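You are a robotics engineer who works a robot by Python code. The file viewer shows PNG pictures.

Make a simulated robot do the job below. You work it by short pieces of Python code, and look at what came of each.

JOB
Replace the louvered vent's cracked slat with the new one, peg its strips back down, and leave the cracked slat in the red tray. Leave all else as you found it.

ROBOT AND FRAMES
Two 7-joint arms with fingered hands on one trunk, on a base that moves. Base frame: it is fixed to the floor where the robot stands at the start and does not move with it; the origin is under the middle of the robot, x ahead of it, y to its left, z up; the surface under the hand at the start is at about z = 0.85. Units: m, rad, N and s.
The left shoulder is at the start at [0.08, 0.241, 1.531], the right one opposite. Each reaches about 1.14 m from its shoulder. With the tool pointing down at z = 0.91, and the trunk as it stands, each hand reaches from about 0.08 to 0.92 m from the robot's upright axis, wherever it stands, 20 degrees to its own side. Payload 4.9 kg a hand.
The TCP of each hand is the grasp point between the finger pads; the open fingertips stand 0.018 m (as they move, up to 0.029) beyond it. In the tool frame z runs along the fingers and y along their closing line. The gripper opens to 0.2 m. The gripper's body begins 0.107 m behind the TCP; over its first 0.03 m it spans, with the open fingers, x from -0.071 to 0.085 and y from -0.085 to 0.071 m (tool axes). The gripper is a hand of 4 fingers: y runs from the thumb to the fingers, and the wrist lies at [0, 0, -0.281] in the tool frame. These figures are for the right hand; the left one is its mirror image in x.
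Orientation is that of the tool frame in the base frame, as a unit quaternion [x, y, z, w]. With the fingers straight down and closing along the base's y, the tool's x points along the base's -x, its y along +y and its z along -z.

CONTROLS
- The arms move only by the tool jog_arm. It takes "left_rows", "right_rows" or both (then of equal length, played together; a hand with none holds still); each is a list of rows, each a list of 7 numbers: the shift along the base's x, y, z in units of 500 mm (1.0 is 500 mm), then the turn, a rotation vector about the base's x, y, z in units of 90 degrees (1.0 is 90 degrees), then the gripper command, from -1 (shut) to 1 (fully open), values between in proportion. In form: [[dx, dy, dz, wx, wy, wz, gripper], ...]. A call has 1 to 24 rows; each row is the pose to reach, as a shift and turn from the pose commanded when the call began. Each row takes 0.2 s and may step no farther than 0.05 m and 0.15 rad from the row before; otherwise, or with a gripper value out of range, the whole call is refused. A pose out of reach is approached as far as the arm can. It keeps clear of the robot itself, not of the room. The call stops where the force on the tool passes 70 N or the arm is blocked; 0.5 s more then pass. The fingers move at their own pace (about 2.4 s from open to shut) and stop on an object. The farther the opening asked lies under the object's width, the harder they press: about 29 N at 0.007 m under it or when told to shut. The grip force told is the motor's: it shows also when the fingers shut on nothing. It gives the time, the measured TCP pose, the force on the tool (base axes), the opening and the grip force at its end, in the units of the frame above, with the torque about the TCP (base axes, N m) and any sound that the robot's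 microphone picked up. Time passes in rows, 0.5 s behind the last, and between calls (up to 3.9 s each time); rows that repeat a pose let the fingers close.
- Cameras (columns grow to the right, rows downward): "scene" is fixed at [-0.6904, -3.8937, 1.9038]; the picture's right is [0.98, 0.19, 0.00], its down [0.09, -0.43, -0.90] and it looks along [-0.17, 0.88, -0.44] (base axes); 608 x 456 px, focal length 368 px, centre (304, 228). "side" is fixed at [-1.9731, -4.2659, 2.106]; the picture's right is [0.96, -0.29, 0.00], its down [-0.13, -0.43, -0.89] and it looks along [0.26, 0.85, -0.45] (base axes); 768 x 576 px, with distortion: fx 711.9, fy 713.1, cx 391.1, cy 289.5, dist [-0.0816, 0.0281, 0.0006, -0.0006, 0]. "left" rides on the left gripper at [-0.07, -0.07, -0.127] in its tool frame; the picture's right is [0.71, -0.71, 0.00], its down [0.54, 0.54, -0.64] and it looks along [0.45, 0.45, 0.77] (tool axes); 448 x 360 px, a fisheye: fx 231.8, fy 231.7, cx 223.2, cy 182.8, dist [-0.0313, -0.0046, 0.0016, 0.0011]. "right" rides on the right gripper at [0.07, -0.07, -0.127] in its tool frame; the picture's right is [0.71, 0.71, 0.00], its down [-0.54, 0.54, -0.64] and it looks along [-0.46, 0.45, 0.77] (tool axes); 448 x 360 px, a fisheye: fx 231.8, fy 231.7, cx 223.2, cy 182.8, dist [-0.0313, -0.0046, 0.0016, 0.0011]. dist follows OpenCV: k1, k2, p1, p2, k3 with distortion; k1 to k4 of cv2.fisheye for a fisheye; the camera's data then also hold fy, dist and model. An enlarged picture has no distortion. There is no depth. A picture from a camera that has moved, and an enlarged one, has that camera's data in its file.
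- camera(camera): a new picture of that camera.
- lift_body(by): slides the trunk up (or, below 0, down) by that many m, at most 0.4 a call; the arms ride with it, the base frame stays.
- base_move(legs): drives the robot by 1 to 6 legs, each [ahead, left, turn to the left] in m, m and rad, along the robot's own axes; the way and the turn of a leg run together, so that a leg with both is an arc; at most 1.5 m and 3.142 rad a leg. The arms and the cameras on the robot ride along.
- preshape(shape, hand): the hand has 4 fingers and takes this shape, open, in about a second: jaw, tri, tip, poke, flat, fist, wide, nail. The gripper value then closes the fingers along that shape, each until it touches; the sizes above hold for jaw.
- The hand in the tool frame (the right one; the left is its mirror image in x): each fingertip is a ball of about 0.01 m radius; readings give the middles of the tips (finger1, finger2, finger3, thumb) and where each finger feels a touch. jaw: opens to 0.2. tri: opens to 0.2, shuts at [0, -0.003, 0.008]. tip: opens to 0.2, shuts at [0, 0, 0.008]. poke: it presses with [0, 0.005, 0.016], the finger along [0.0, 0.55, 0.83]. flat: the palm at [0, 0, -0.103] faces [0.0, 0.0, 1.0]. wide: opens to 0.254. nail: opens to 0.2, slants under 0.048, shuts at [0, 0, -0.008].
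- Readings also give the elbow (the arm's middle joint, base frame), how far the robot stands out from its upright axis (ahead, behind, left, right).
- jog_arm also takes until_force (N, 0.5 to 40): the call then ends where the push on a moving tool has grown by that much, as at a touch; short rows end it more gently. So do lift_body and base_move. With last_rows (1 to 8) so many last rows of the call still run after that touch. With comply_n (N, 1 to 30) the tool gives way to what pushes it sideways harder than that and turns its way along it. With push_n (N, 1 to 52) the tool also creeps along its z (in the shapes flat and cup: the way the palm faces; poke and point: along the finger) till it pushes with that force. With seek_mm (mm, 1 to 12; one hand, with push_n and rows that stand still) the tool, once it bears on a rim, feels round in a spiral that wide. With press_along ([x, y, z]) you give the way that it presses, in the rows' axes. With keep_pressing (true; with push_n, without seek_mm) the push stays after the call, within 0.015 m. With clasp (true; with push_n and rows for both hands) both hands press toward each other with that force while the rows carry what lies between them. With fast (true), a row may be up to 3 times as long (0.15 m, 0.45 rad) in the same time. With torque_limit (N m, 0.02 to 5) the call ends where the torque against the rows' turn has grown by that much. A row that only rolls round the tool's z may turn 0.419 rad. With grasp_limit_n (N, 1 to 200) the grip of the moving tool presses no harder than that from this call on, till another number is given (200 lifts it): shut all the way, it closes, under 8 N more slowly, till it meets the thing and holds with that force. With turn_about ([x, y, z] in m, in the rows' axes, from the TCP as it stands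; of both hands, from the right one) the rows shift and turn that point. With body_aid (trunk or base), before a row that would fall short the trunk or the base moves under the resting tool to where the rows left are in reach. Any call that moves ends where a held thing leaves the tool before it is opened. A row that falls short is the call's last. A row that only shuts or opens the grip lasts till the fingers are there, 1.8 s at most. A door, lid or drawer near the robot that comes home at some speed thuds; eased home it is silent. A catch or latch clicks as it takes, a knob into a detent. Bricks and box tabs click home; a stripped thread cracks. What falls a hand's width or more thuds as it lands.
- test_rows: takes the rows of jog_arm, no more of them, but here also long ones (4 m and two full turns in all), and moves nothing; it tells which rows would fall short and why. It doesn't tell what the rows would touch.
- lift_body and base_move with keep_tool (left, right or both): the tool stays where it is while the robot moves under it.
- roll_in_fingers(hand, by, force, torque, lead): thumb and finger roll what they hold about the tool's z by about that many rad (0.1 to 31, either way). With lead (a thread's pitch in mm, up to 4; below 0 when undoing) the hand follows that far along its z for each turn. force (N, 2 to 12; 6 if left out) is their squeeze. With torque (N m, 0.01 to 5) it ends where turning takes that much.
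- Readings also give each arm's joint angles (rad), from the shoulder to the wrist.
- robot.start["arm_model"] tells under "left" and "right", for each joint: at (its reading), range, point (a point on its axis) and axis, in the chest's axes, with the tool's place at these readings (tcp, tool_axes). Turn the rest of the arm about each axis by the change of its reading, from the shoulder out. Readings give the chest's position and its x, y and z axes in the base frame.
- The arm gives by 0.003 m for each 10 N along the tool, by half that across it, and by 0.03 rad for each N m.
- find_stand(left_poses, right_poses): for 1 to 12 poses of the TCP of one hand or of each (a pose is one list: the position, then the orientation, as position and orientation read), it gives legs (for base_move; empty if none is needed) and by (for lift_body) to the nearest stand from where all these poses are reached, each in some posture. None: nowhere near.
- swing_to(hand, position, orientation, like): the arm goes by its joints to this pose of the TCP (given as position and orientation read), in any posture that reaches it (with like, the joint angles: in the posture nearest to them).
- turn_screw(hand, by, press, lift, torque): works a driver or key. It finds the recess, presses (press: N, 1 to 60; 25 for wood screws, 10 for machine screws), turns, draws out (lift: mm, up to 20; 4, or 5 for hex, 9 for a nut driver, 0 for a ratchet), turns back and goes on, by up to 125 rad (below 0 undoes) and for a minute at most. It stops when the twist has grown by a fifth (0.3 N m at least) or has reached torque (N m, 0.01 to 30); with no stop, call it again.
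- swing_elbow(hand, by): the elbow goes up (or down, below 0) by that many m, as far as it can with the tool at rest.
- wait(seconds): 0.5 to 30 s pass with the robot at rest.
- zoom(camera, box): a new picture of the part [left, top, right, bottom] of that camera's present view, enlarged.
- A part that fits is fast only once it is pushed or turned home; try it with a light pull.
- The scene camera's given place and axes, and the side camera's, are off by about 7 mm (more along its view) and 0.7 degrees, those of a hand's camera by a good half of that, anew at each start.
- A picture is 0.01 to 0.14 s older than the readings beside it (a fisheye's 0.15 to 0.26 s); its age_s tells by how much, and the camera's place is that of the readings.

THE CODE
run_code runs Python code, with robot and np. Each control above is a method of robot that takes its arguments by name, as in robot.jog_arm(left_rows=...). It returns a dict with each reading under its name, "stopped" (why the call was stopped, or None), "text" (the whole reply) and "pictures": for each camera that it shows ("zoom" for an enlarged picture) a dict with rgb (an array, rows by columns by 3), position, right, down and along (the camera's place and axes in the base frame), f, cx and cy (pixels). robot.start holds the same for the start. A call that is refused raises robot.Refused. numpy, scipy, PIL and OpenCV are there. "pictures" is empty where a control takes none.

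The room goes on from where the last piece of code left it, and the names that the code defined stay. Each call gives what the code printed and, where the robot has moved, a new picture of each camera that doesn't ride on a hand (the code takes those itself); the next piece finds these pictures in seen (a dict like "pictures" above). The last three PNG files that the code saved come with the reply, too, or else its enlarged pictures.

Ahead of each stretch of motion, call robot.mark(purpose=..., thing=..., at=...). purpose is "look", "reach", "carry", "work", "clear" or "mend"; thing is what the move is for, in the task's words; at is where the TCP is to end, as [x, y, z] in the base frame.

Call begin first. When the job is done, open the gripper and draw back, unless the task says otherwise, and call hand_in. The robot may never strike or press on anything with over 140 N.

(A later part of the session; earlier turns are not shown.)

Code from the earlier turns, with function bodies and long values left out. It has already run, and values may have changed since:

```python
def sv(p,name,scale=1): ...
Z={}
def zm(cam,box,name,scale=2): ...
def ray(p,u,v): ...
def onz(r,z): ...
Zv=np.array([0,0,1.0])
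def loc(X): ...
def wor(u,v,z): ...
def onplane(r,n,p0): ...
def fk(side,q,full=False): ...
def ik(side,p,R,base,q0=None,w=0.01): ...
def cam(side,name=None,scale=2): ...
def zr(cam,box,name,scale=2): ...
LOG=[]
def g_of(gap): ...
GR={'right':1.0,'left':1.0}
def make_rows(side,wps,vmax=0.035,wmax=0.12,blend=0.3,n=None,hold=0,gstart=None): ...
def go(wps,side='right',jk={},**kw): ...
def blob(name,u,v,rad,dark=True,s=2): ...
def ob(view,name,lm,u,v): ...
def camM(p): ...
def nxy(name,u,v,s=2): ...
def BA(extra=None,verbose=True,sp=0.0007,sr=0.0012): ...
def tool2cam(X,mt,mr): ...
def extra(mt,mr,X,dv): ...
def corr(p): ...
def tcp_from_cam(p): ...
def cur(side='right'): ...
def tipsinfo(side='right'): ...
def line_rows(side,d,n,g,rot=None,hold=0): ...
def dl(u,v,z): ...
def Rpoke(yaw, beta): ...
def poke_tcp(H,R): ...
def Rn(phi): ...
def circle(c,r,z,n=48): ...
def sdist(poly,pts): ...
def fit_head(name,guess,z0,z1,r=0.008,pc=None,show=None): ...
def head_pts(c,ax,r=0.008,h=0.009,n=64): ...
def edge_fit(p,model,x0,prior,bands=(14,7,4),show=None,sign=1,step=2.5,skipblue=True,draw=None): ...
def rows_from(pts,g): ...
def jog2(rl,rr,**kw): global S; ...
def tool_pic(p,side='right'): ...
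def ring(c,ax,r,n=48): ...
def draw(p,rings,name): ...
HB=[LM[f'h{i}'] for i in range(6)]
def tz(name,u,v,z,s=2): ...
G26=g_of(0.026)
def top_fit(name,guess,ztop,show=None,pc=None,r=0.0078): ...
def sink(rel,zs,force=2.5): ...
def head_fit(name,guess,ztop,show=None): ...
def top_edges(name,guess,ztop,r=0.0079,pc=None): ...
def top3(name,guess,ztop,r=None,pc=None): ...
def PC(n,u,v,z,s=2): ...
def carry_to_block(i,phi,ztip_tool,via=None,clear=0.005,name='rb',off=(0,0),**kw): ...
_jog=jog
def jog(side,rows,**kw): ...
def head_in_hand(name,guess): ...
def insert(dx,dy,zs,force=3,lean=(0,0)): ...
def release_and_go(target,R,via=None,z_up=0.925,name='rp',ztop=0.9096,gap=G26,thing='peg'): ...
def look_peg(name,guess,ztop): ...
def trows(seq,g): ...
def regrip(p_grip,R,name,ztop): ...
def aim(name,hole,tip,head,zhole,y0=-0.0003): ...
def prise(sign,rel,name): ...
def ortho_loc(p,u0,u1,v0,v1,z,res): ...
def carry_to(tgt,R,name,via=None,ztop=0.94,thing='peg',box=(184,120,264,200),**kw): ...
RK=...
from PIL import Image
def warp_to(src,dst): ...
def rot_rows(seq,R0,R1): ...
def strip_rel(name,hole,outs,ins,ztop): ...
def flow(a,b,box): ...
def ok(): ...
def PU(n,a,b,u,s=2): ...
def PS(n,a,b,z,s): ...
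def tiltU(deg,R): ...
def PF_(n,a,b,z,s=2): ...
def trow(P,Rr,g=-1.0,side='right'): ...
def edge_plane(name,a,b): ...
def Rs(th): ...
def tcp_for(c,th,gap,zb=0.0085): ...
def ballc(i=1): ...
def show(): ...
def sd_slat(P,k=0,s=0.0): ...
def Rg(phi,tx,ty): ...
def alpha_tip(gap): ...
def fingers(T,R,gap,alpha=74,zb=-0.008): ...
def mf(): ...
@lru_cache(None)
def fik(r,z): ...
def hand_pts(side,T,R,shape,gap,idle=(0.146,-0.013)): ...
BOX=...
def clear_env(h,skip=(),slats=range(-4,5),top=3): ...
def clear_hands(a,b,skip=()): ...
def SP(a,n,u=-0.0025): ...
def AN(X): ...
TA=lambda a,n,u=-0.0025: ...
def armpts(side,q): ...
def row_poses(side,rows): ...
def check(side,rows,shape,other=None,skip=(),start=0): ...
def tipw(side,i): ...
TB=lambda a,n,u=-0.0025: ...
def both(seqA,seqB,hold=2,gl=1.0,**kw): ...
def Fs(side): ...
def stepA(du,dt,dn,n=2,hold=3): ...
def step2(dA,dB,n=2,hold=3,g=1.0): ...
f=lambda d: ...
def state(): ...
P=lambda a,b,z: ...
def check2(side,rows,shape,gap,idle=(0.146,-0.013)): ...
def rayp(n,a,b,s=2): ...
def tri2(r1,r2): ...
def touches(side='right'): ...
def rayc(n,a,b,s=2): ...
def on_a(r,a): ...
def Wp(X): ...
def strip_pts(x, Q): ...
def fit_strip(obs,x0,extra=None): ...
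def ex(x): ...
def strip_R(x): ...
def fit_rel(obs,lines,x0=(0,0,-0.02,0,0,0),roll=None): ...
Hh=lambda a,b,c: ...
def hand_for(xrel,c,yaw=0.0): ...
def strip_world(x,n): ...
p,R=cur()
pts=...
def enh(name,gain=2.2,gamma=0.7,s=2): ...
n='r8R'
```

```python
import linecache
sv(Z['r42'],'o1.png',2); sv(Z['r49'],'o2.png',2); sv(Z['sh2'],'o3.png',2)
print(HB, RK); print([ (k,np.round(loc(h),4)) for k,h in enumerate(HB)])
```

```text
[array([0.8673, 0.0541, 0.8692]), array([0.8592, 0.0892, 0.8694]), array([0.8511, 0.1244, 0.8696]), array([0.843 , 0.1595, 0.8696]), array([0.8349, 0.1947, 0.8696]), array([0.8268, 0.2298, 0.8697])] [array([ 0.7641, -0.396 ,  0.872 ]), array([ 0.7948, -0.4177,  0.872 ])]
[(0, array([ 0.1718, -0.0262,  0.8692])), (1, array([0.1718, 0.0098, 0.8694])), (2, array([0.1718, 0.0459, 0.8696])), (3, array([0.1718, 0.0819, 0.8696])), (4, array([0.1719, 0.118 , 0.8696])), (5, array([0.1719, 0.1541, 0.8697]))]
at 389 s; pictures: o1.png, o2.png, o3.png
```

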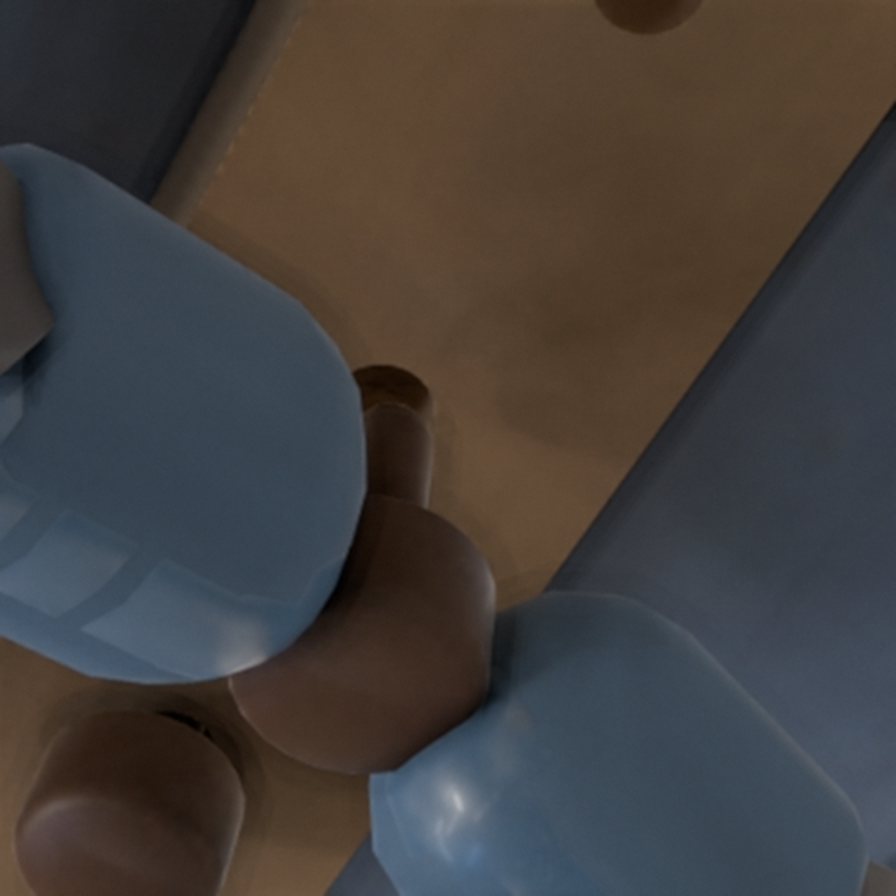

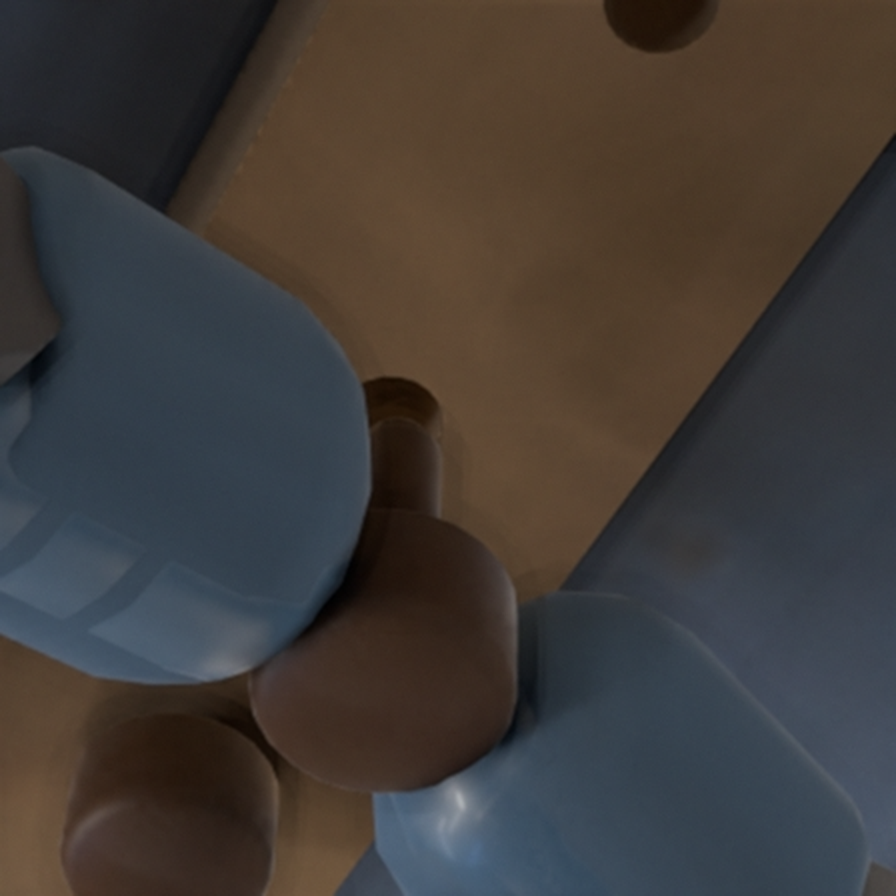

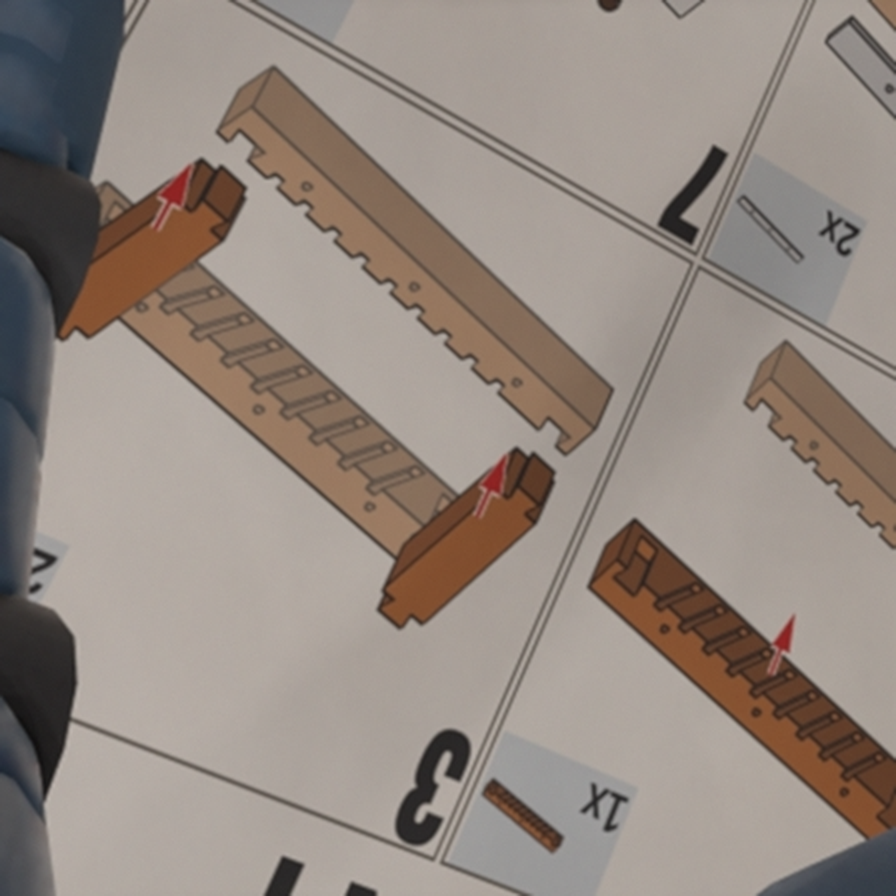

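```python
for i,L in enumerate(LOG):
    ft=L.get('right_fingertips')
    if ft is None or L['t']>175 or L['t']<60: continue
    print(i,L['t'],loc(L['right_position']).round(3),'gap',L['right_finger_gap'],'gf',L['right_finger_force'],'idle',ft[0],ft[2],'Fz',round(L['right_ft_force'][2],1))
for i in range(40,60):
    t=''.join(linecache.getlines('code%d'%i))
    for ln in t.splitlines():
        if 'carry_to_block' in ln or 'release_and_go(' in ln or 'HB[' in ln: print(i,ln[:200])
```

```text
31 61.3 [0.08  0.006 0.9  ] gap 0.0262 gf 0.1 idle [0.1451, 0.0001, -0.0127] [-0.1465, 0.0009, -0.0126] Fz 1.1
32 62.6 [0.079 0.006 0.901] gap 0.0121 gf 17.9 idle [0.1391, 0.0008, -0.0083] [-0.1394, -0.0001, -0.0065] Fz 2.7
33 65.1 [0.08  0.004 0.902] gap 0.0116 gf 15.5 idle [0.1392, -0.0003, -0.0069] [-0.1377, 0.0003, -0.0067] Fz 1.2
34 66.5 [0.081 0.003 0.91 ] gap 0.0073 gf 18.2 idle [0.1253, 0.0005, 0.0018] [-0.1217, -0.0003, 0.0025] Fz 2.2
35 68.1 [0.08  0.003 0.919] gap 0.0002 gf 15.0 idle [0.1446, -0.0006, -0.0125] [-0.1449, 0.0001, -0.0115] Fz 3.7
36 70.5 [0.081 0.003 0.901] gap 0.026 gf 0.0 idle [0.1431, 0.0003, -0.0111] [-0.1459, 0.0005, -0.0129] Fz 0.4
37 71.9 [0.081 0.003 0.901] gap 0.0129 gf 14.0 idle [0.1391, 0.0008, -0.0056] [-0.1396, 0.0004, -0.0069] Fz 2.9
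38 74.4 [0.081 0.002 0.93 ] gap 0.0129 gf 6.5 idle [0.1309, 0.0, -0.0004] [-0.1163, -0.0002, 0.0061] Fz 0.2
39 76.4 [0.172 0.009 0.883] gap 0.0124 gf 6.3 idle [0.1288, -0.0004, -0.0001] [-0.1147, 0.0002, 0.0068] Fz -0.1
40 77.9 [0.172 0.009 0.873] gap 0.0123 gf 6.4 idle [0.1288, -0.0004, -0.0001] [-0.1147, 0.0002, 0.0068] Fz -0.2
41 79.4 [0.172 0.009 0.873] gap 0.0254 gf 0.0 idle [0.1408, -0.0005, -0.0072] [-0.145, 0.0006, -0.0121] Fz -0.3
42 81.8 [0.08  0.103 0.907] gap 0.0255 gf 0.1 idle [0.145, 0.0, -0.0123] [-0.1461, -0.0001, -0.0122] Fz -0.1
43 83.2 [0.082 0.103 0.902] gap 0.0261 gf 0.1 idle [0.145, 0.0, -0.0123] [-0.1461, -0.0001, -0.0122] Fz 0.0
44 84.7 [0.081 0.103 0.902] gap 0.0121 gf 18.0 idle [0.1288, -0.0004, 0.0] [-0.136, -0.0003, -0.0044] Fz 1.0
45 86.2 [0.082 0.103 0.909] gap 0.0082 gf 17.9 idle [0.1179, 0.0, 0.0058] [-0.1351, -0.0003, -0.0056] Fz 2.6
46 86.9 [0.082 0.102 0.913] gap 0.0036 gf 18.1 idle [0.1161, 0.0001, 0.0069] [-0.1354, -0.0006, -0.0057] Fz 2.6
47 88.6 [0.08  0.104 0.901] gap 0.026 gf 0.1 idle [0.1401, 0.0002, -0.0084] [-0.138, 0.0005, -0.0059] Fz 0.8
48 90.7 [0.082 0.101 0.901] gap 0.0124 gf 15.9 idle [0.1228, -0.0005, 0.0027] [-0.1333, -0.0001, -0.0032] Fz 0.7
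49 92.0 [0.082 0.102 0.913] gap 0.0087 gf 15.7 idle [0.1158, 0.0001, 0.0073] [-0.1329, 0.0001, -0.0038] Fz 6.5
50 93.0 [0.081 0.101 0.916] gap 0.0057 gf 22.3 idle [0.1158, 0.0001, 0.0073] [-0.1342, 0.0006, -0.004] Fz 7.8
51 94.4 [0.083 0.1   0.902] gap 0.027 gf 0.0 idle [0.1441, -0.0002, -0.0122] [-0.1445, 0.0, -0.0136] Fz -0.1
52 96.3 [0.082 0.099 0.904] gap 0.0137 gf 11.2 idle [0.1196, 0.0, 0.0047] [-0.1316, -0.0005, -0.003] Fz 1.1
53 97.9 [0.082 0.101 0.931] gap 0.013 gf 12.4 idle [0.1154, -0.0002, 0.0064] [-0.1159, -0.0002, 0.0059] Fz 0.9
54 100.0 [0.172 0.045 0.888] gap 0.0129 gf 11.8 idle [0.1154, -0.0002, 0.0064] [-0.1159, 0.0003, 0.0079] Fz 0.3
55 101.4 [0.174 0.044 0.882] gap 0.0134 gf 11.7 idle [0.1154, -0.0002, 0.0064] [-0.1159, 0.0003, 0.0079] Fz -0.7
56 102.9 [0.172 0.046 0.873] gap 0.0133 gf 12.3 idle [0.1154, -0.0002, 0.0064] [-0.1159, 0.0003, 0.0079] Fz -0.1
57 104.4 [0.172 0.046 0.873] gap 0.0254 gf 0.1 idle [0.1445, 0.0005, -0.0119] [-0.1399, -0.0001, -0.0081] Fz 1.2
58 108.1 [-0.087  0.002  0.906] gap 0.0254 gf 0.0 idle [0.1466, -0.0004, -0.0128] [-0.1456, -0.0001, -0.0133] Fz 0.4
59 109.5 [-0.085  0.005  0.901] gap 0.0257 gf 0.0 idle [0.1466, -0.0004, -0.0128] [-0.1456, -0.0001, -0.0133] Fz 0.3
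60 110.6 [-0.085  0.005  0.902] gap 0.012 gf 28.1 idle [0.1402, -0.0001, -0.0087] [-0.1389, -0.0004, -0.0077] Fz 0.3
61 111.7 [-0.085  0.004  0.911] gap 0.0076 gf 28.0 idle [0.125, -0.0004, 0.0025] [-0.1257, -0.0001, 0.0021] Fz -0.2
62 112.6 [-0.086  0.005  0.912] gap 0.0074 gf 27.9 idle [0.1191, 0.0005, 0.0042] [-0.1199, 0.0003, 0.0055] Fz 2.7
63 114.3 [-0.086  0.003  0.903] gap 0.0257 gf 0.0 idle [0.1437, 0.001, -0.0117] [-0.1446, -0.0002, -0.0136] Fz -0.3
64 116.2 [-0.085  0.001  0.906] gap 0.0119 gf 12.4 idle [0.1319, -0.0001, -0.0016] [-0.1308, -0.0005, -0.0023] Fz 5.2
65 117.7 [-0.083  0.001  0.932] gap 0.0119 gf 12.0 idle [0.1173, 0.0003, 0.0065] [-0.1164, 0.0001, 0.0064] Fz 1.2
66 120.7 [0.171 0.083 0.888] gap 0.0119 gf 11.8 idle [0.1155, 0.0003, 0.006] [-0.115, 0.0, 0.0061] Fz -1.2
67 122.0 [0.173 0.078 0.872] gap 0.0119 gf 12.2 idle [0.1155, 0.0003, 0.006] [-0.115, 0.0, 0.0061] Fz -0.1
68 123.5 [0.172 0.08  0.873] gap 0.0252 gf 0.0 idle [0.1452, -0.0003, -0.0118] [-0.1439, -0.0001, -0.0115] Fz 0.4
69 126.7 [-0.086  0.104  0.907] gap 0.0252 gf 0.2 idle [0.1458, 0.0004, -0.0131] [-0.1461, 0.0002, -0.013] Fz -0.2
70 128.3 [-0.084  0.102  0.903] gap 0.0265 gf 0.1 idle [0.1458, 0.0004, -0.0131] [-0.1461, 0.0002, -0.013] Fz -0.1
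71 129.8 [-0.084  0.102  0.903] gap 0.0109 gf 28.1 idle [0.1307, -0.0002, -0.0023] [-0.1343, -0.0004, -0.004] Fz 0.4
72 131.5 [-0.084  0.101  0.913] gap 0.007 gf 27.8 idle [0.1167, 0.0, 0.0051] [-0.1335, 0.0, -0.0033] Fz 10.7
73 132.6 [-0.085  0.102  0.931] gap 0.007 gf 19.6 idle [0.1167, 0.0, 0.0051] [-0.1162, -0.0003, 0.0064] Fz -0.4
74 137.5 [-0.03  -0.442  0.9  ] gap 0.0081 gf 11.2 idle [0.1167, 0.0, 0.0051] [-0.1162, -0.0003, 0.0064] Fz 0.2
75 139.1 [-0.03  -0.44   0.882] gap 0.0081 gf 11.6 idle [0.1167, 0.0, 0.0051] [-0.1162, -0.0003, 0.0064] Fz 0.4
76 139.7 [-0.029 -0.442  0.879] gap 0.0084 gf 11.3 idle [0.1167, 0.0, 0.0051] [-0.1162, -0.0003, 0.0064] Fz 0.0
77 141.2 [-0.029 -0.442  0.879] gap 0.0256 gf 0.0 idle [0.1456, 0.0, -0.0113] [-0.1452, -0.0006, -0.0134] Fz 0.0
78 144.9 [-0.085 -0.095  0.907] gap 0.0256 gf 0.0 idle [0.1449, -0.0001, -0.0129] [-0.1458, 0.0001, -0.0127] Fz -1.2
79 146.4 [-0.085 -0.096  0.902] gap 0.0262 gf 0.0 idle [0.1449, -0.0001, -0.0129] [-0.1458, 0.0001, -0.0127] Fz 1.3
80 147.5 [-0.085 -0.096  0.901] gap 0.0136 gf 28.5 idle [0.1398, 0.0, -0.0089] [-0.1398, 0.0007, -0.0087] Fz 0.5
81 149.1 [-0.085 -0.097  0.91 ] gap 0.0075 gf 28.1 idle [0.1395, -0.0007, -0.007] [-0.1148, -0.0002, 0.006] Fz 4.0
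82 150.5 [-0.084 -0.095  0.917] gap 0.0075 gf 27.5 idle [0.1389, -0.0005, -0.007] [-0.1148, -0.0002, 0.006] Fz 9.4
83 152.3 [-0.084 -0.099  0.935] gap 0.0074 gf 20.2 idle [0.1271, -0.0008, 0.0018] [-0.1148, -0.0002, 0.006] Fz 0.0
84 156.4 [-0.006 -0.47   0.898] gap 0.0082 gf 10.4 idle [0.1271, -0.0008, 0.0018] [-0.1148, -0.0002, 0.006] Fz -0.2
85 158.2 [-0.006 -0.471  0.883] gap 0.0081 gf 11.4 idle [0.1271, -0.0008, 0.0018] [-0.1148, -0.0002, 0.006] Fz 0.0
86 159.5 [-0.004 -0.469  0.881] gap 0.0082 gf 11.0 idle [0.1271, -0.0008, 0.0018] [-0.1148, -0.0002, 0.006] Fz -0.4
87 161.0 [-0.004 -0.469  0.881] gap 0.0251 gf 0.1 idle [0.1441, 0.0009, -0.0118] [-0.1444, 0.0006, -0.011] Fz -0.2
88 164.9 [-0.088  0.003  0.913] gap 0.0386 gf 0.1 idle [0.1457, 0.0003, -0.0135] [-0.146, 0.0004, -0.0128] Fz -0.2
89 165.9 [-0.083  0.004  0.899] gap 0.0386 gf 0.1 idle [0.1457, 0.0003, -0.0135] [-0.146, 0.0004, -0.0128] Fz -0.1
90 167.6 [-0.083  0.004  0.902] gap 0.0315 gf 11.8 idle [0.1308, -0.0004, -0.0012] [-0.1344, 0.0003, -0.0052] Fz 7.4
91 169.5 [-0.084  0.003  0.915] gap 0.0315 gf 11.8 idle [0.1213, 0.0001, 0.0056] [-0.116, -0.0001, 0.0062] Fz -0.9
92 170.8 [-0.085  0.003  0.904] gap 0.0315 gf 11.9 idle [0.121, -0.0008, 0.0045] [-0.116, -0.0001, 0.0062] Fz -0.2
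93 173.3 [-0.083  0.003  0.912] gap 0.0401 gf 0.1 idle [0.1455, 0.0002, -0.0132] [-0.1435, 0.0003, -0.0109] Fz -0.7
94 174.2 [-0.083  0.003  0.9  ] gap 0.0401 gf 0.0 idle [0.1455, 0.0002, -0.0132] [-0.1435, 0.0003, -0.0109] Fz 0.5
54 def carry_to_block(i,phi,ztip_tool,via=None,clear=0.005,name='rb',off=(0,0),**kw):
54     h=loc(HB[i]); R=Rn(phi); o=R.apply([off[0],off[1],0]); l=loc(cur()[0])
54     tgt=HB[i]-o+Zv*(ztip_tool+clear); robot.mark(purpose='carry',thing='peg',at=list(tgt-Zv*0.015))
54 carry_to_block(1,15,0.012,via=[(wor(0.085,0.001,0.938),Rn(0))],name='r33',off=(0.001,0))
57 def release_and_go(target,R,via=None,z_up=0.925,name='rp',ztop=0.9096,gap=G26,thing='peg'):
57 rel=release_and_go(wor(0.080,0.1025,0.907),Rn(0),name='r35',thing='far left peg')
at 389 s; pictures: none, as the robot has not moved
```

```python
BOX['nstrip']=([-0.103,-0.161,0.8945],[-0.067,0.168,0.9005]); BOX['block']=([0.155,-0.045,0.85],[0.19,0.175,0.8696])
clear_env.__defaults__=((),range(-5,4),3)
for k in ('cbNL','cbFL'): BOX[k][0][1]=0.127; BOX[k][1][1]=0.191
for k in ('cbNR','cbFR'): BOX[k][1][1]=-0.122
p,R=cur()
mid=wor(-0.03,0.025,0.962)
robot.mark(purpose='clear',thing='near strip',at=list(mid))
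go([(p+dl(0.003,0,0.004),R),(p+dl(0.008,0,0.028),R),(mid,Rn(-25))],vmax=0.03)
if ok():
    S=robot.preshape(shape='nail',hand='right'); GR['right']=1.0; print(S['stopped'],S['right_fingertips'])
    tgt=HB[3]+Zv*0.0128; Rp=Rn(17)
    top=tgt.copy(); top[2]=0.935
    rows=make_rows('right',[(wor(0.10,0.065,0.96),Rn(8),G26),(top,Rp),(tgt+Zv*0.003,Rp)],vmax=0.022,wmax=0.075)
    fin=list(rows[-1]); fin[2]-=0.003/0.5; rows+=[fin]*3
    print(len(rows),robot.test_rows(right_rows=rows)['text'][:40])
    for i,(pp,RR,g) in enumerate(row_poses('right',rows)):
        gp_=max(0.026,0.2-0.083*0.2*i); print(i,round(gp_,3),loc(pp).round(3),clear_env(hand_pts('right',pp,RR,'nail',gp_),top=1))
```

```text
t 390.4 | stop None | cmd [-0.03   0.025  0.962] read [-0.029   0.026   0.9612] avg [-0.0291  0.0257  0.9614] zax [-0.001 -0.004] yaw -65.05 F [-0.2 -1.  -0.1] gap 0.0686 gf 0.0
None [[0.1359, 0.0005, -0.0064], [-0.0001, 0.1079, 0.0092], [-0.1363, 0.0, -0.0054], [0.0001, -0.109, 0.0088]]
18 every row is in reach
right fingertips a
0 0.2 [-0.023  0.027  0.962] [(np.float64(43.1), 'f22', 'fstrip')]
1 0.183 [-0.006  0.032  0.961] [(np.float64(42.9), 'f22', 'fstrip')]
2 0.167 [0.01  0.037 0.961] [(np.float64(42.7), 'f22', 'fstrip')]
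3 0.15 [0.026 0.042 0.961] [(np.float64(43.4), 'th2', 'nstrip')]
4 0.134 [0.043 0.048 0.961] [(np.float64(46.4), 'f22', 'fstrip')]
5 0.117 [0.059 0.053 0.961] [(np.float64(48.6), 'th2', 'slat1')]
6 0.1 [0.076 0.058 0.96 ] [(np.float64(49.7), 'th2', 'slat1')]
7 0.084 [0.092 0.063 0.96 ] [(np.float64(50.5), 'th2', 'fstrip')]
8 0.067 [0.111 0.067 0.956] [(np.float64(47.9), 'th2', 'fstrip')]
9 0.051 [0.13  0.072 0.949] [(np.float64(46.1), 'th2', 'fstrip')]
10 0.034 [0.15  0.077 0.943] [(np.float64(45.9), 'th2', 'fstrip')]
11 0.026 [0.17  0.082 0.936] [(np.float64(46.1), 'th1', 'fstrip')]
12 0.026 [0.172 0.082 0.915] [(np.float64(30.8), 'th1', 'fstrip')]
13 0.026 [0.172 0.082 0.894] [(np.float64(17.0), 'th1', 'fstrip')]
14 0.026 [0.172 0.082 0.885] [(np.float64(11.5), 'th1', 'fstrip')]
15 0.026 [0.172 0.082 0.882] [(np.float64(9.4), 'th1', 'fstrip')]
16 0.026 [0.172 0.082 0.882] [(np.float64(9.4), 'th1', 'fstrip')]
17 0.026 [0.172 0.082 0.882] [(np.float64(9.4), 'th1', 'fstrip')]
at 391 s; pictures: scene, side
```

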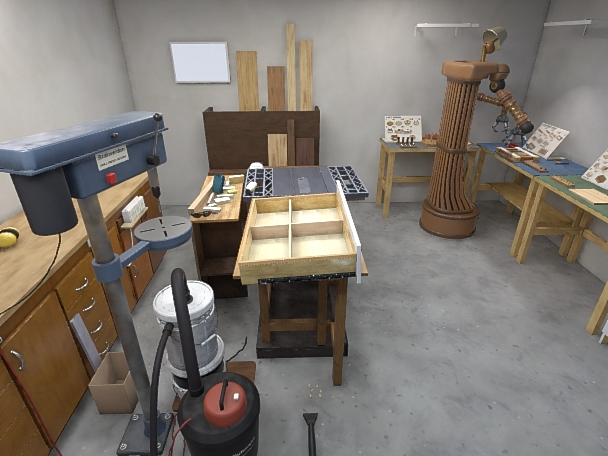

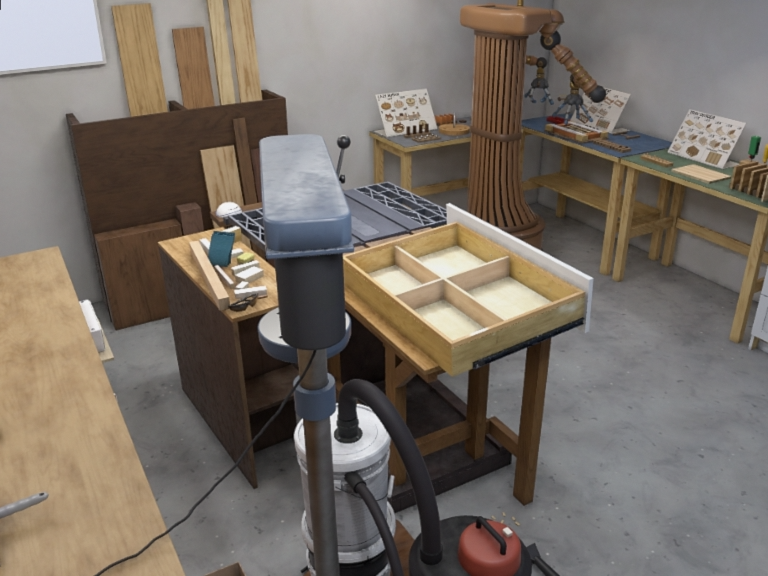

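```python
cam('right','R9')
robot.mark(purpose='reach',thing='near middle peg',at=list(tgt))
jog('right',rows); tipsinfo()
rel=look_peg('p1',HB[3]+Zv*0.0145,0.884); zm('side',[572,112,600,133],'s9',1)
```

```text
t 395.2 | stop None | cmd [0.1718 0.0819 0.8824] read [0.1715 0.0826 0.8821] avg [0.1714 0.0819 0.882 ] zax [ 0.004 -0.002] yaw -106.97 F [ 0.3  0.9 -0.9] gap 0.025 gf 0.1
  tips [[0.1451, 0.0013, -0.0116], [0.0001, 0.0231, -0.0069], [-0.1461, 0.0003, -0.013], [-0.0001, -0.0231, -0.0078]] {'left_mean force': [-0.2, 0.28, 0.3], 'right_mean force': [-0.11, -0.07, 0.22]}
peg [0.1721 0.0805 0.8838] r 0.00754 rel [ 0.0007 -0.0006  0.0019] free depth [ 0.0017 -0.0025 -0.0007]
at 395 s; pictures: scene, side, R9.png, p1.png, s9.png
```

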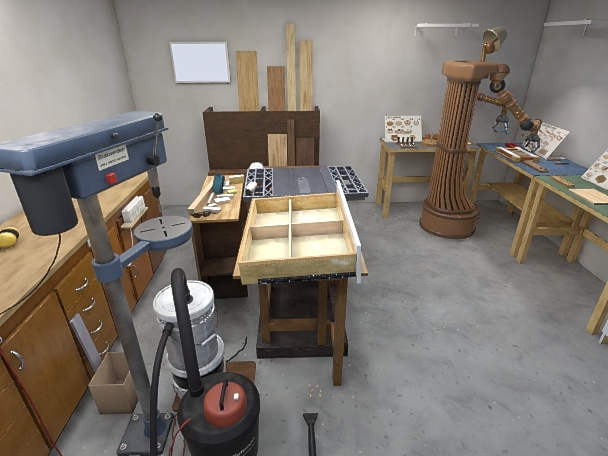

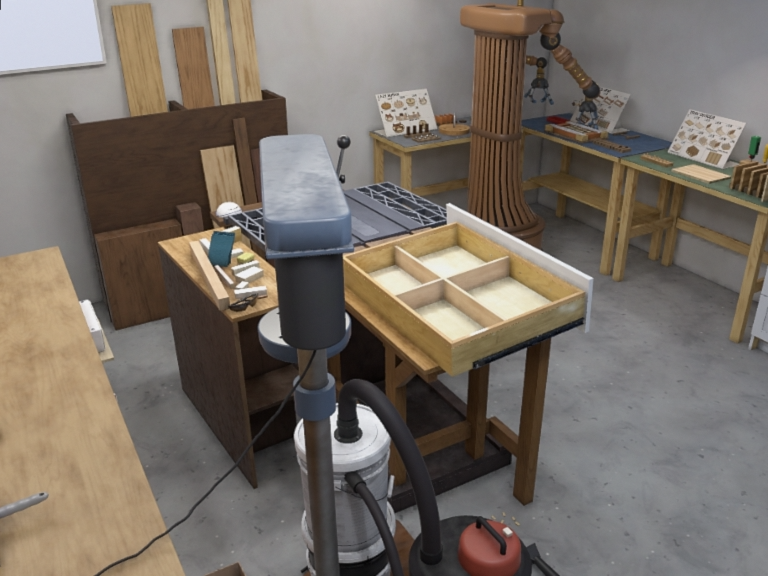

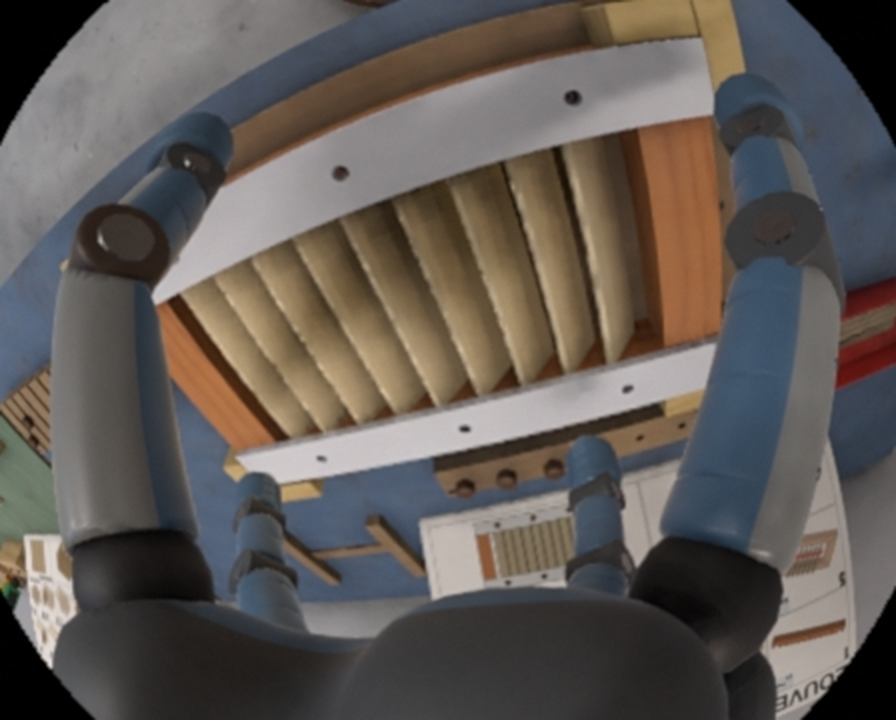

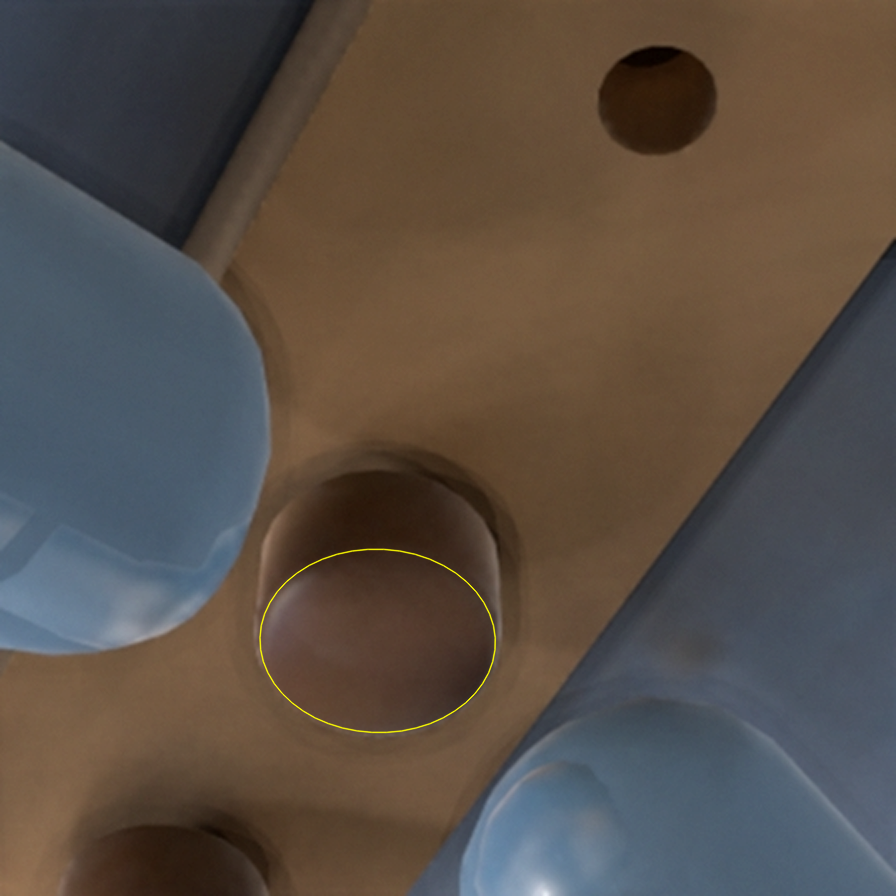

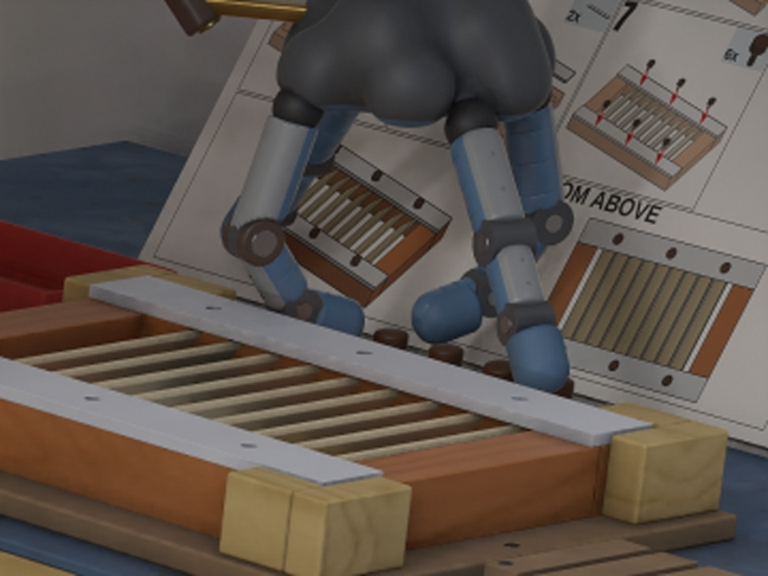

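```python
def pinch_lift(rel,ztcp,limit=11,up=(0.002,0.006,0.012,0.02,0.03)):
    p,R=cur(); D=p[2]-ztcp; e=np.array([rel[0],rel[1],0])
    jog('right',rows_from([e*0.8-Zv*D*0.3,e-Zv*D*0.65,e-Zv*D*0.92,e-Zv*D],GR['right']),until_force=4)
    if not ok(): tipsinfo(); return False
    _jog('right',rows_from([np.zeros(3)]*2,-1.0),grasp_limit_n=limit); tipsinfo()
    if S['right_finger_gap']<0.008: return False
    robot.mark(purpose='carry',thing=THING,at=list(DEST))
    jog('right',rows_from([Zv*z for z in up],-1.0)); tipsinfo()
    return ok() and S['right_finger_gap']>0.006
HOLE={'nM':(-0.0850,0.0028),'nL':(-0.085,0.1025),'nR':(-0.085,-0.0968),'fM':(0.0797,0.0028),'fL':(0.0800,0.1025),'fR':(0.0795,-0.097)}
THING='near middle peg'; DEST=wor(*HOLE['nM'],0.9185)
g_=pinch_lift(dl(0.0008,-0.0008,0),0.8724)
print(g_)
if g_:
    l=loc(cur()[0])
    carry_to(DEST,Rn(44),'p2',via=[(wor(l[0]-0.004,l[1],0.93),Rn(17)),(wor(0.10,0.065,0.948),Rn(22))],ztop=0.942,thing=THING)
    zm('side',[558,120,586,141],'s10',1)
```

```text
t 396.3 | stop None | cmd [0.1724 0.0811 0.8724] read [0.1728 0.0802 0.8722] avg [0.1728 0.0804 0.8725] zax [ 0.004 -0.002] yaw -106.89 F [0.2 0.7 0. ] gap 0.025 gf 0.1
t 397.8 | stop None | cmd [0.1726 0.0807 0.8724] read [0.1728 0.0803 0.8722] avg [0.1728 0.0806 0.8725] zax [ 0.004 -0.002] yaw -106.97 F [0.3 0.1 1.1] gap 0.0125 gf 10.8
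  tips [[0.1274, -0.0001, 0.0007], [-0.0003, 0.0145, -0.0088], [-0.1289, 0.0002, -0.0009], [-0.0001, -0.0157, -0.0097]] {'left_mean force': [0.03, -0.14, 0.08], 'right_mean force': [0.12, 0.17, 0.45], 'right_touch': [None, [-0.0004, 0.0078, -0.0083], None, [-0.0008, -0.0085, -0.0089]]}
t 399.3 | stop None | cmd [0.1726 0.0807 0.9024] read [0.1723 0.0803 0.9018] avg [0.1717 0.08   0.9028] zax [ 0.004 -0.002] yaw -106.97 F [ 0.3 -0.1 -0.1] gap 0.0122 gf 11.0
  tips [[0.124, 0.0003, 0.0029], [-0.0003, 0.0145, -0.0088], [-0.1155, -0.0002, 0.0071], [-0.0003, -0.0152, -0.0089]] {'right_touch': [None, [-0.0009, 0.0076, -0.0086], None, [-0.0013, -0.0085, -0.0086]]}
True
t 401.9 | stop None | cmd [-0.085   0.0028  0.9185] read [-0.0849  0.0043  0.9183] avg [-0.0857  0.0038  0.9187] zax [ 0.002 -0.006] yaw -133.67 F [-0.3  0.6  0.2] gap 0.0119 gf 5.4
  tips [[0.1266, 0.0, 0.0019], [-0.0003, 0.0155, -0.0082], [-0.1172, 0.0007, 0.0054], [0.0007, -0.0143, -0.0085]] {'left_mean force': [0.05, -0.32, 0.26], 'right_mean force': [0.31, -0.01, -0.27], 'right_touch': [None, [-0.0007, 0.0081, -0.0078], None, [-0.0019, -0.0079, -0.0082]]}
at 402 s; pictures: scene, side, p2.png, s10.png
```

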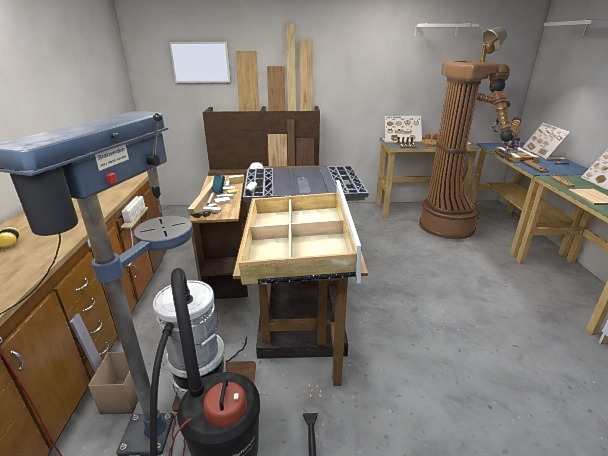

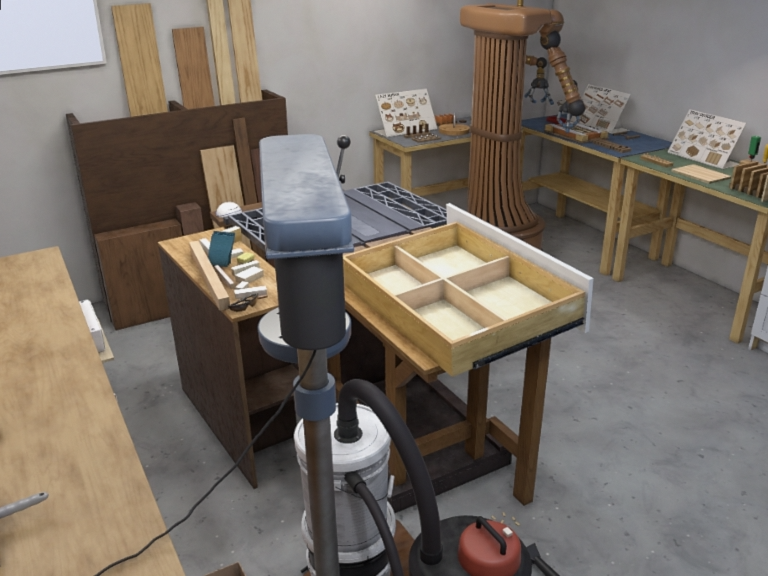

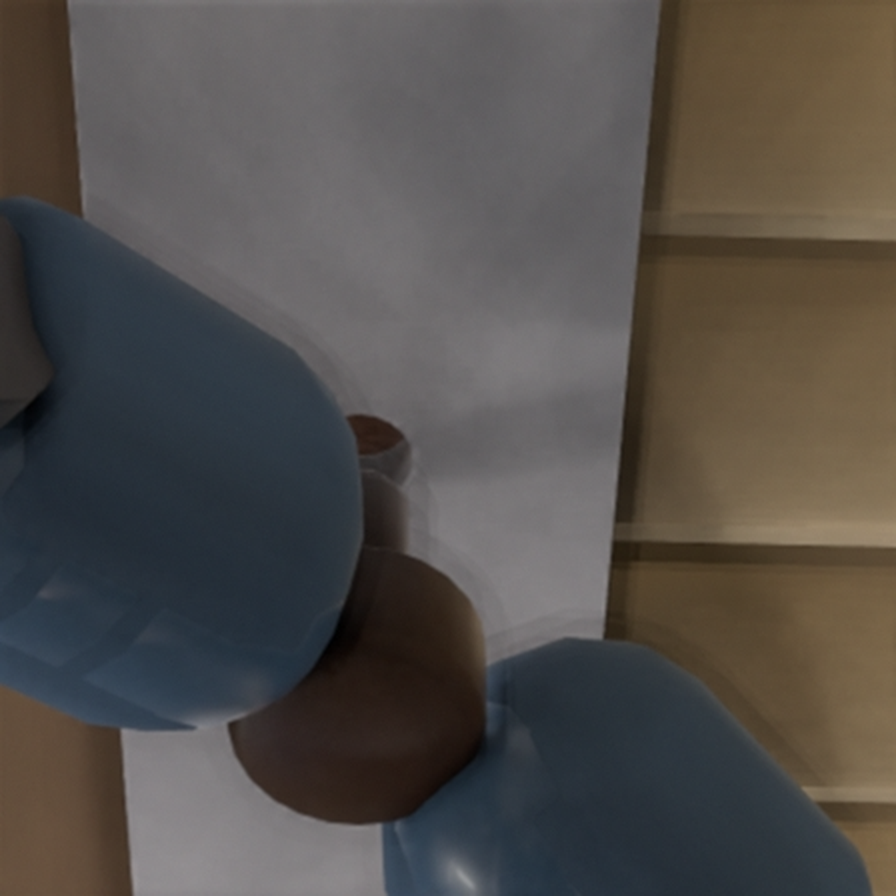

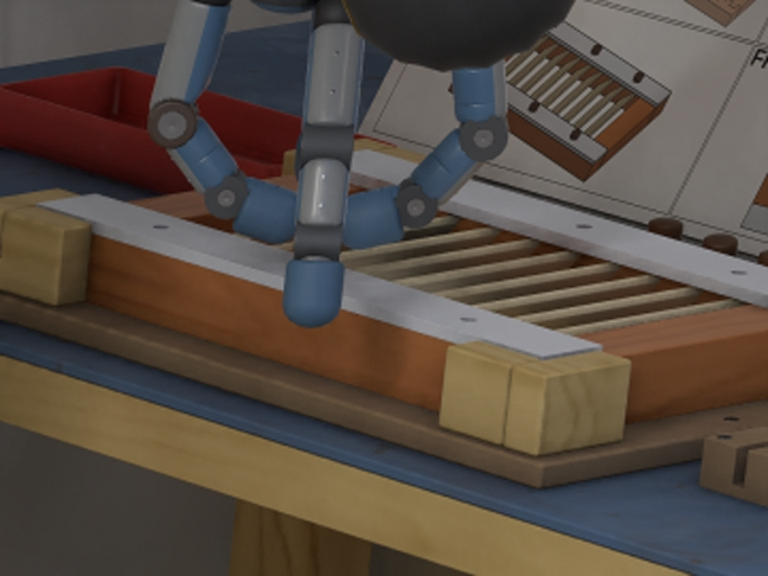

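```python
def strip_depth(name,e1,e2):
    w=[]
    for z in (0.015,0.025):
        A=np.array([tz(name,a,b,z) for a,b in e1]); B=np.array([tz(name,a,b,z) for a,b in e2])
        dA=(A[-1]-A[0])/np.linalg.norm(A[-1]-A[0]); nn=np.array([-dA[1],dA[0],0]); w.append(abs((B.mean(0)-A.mean(0))@nn))
    return float(np.interp(0.0362,w,(0.015,0.025)) if w[0]<0.0362<w[1] else 0.015+(0.0362-w[0])/(w[1]-w[0])*0.01)
def ring_t(c,r,ax=(0,0,1)):
    ax=np.array(ax,float); ax/=np.linalg.norm(ax); e1=np.cross(ax,[0,1,0]); e1/=np.linalg.norm(e1); e2=np.cross(ax,e1); t=np.linspace(0,2*np.pi,40)
    return np.array(c)+r*(np.cos(t)[:,None]*e1+np.sin(t)[:,None]*e2)
def aim2(name,hole,tip,head,zhole,y0=-0.0001):
    pt=tool_pic(Z[name]); r=lambda q:ray(pt,(q[0]+0.5)/2-0.5,(q[1]+0.5)/2-0.5)
    hd=onplane(r(head),np.array([0,1.,0]),np.array([0,y0,0])); tp=onz(r(tip),hd[2]+0.0238); ho=onz(r(hole),zhole); ax=(tp-hd)/np.linalg.norm(tp-hd)
    draw(pt,[ring_t(hd,0.0077,ax),ring_t(hd+ax*0.0078,0.0077,ax),ring_t(tp,0.0029,ax),ring_t(ho,0.0038)],name+'.png')
    print('head',(hd*1e3).round(1),'tip',(tp*1e3).round(1),'hole',(ho*1e3).round(1),'shift',((ho-tp)*1e3).round(1),'lean',((tp-hd)*1e3).round(1)); return ho-tp,tp-hd,tp[2]
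zh=strip_depth('p2',[(70,0),(83,215),(122,730),(133,890)],[(660,0),(633,320),(606,638)]); print(zh,cur()[0][2]-0.9005)
d,ln,zt=aim2('p2',(360,456),(366,503),(358,728),0.5*(zh+cur()[0][2]-0.9005))
```

```text
0.01828630598944999 0.018137442429556727
head [ -0.8  -0.1 -10.1] tip [-0.8 -0.1 13.7] hole [-0.6 -1.  18.2] shift [ 0.2 -0.9  4.5] lean [-0.1  0.  23.8]
at 402 s; pictures: p2.png
```

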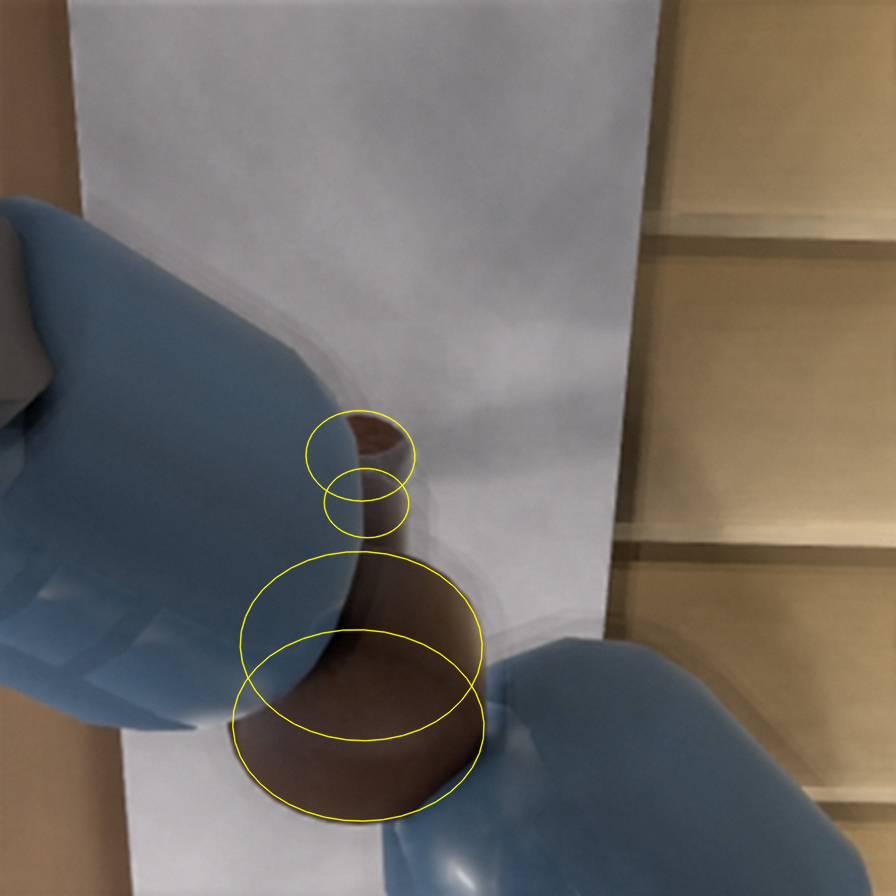

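```python
def ins(d,zs,e2=np.zeros(3),force=3.5):
    R=cur()[1]; e=R.apply([d[0],d[1],0]); e[2]=0
    pts=[e+e2*np.clip((z-0.006)/0.003,0,1)-Zv*z for z in zs]
    robot.mark(purpose='carry',thing=THING,at=list(cur()[0]+pts[-1]))
    jog('right',rows_from(pts,-1.0),until_force=force); tipsinfo()
ins(d,(0.001,0.003,0.006,0.009,0.0115,0.014,0.0148),dl(0.0003,-0.0004,0))
zm('right',[184,120,264,200],'p3')
```

```text
t 403.8 | stop None | cmd [-0.0856  0.0038  0.9038] read [-0.0854  0.0035  0.9036] avg [-0.0856  0.0034  0.9044] zax [-0.001 -0.004] yaw -133.67 F [2.1 0.6 1.8] gap 0.0097 gf 9.6
  tips [[0.1294, -0.0001, 0.0003], [-0.0006, 0.0113, -0.0108], [-0.1194, -0.0004, 0.0039], [-0.0003, -0.0114, -0.0096]] {'right_touch': [None, [-0.0028, 0.0053, -0.0083], None, [-0.003, -0.0062, -0.0078]]}
at 404 s; pictures: scene, side, p3.png
```

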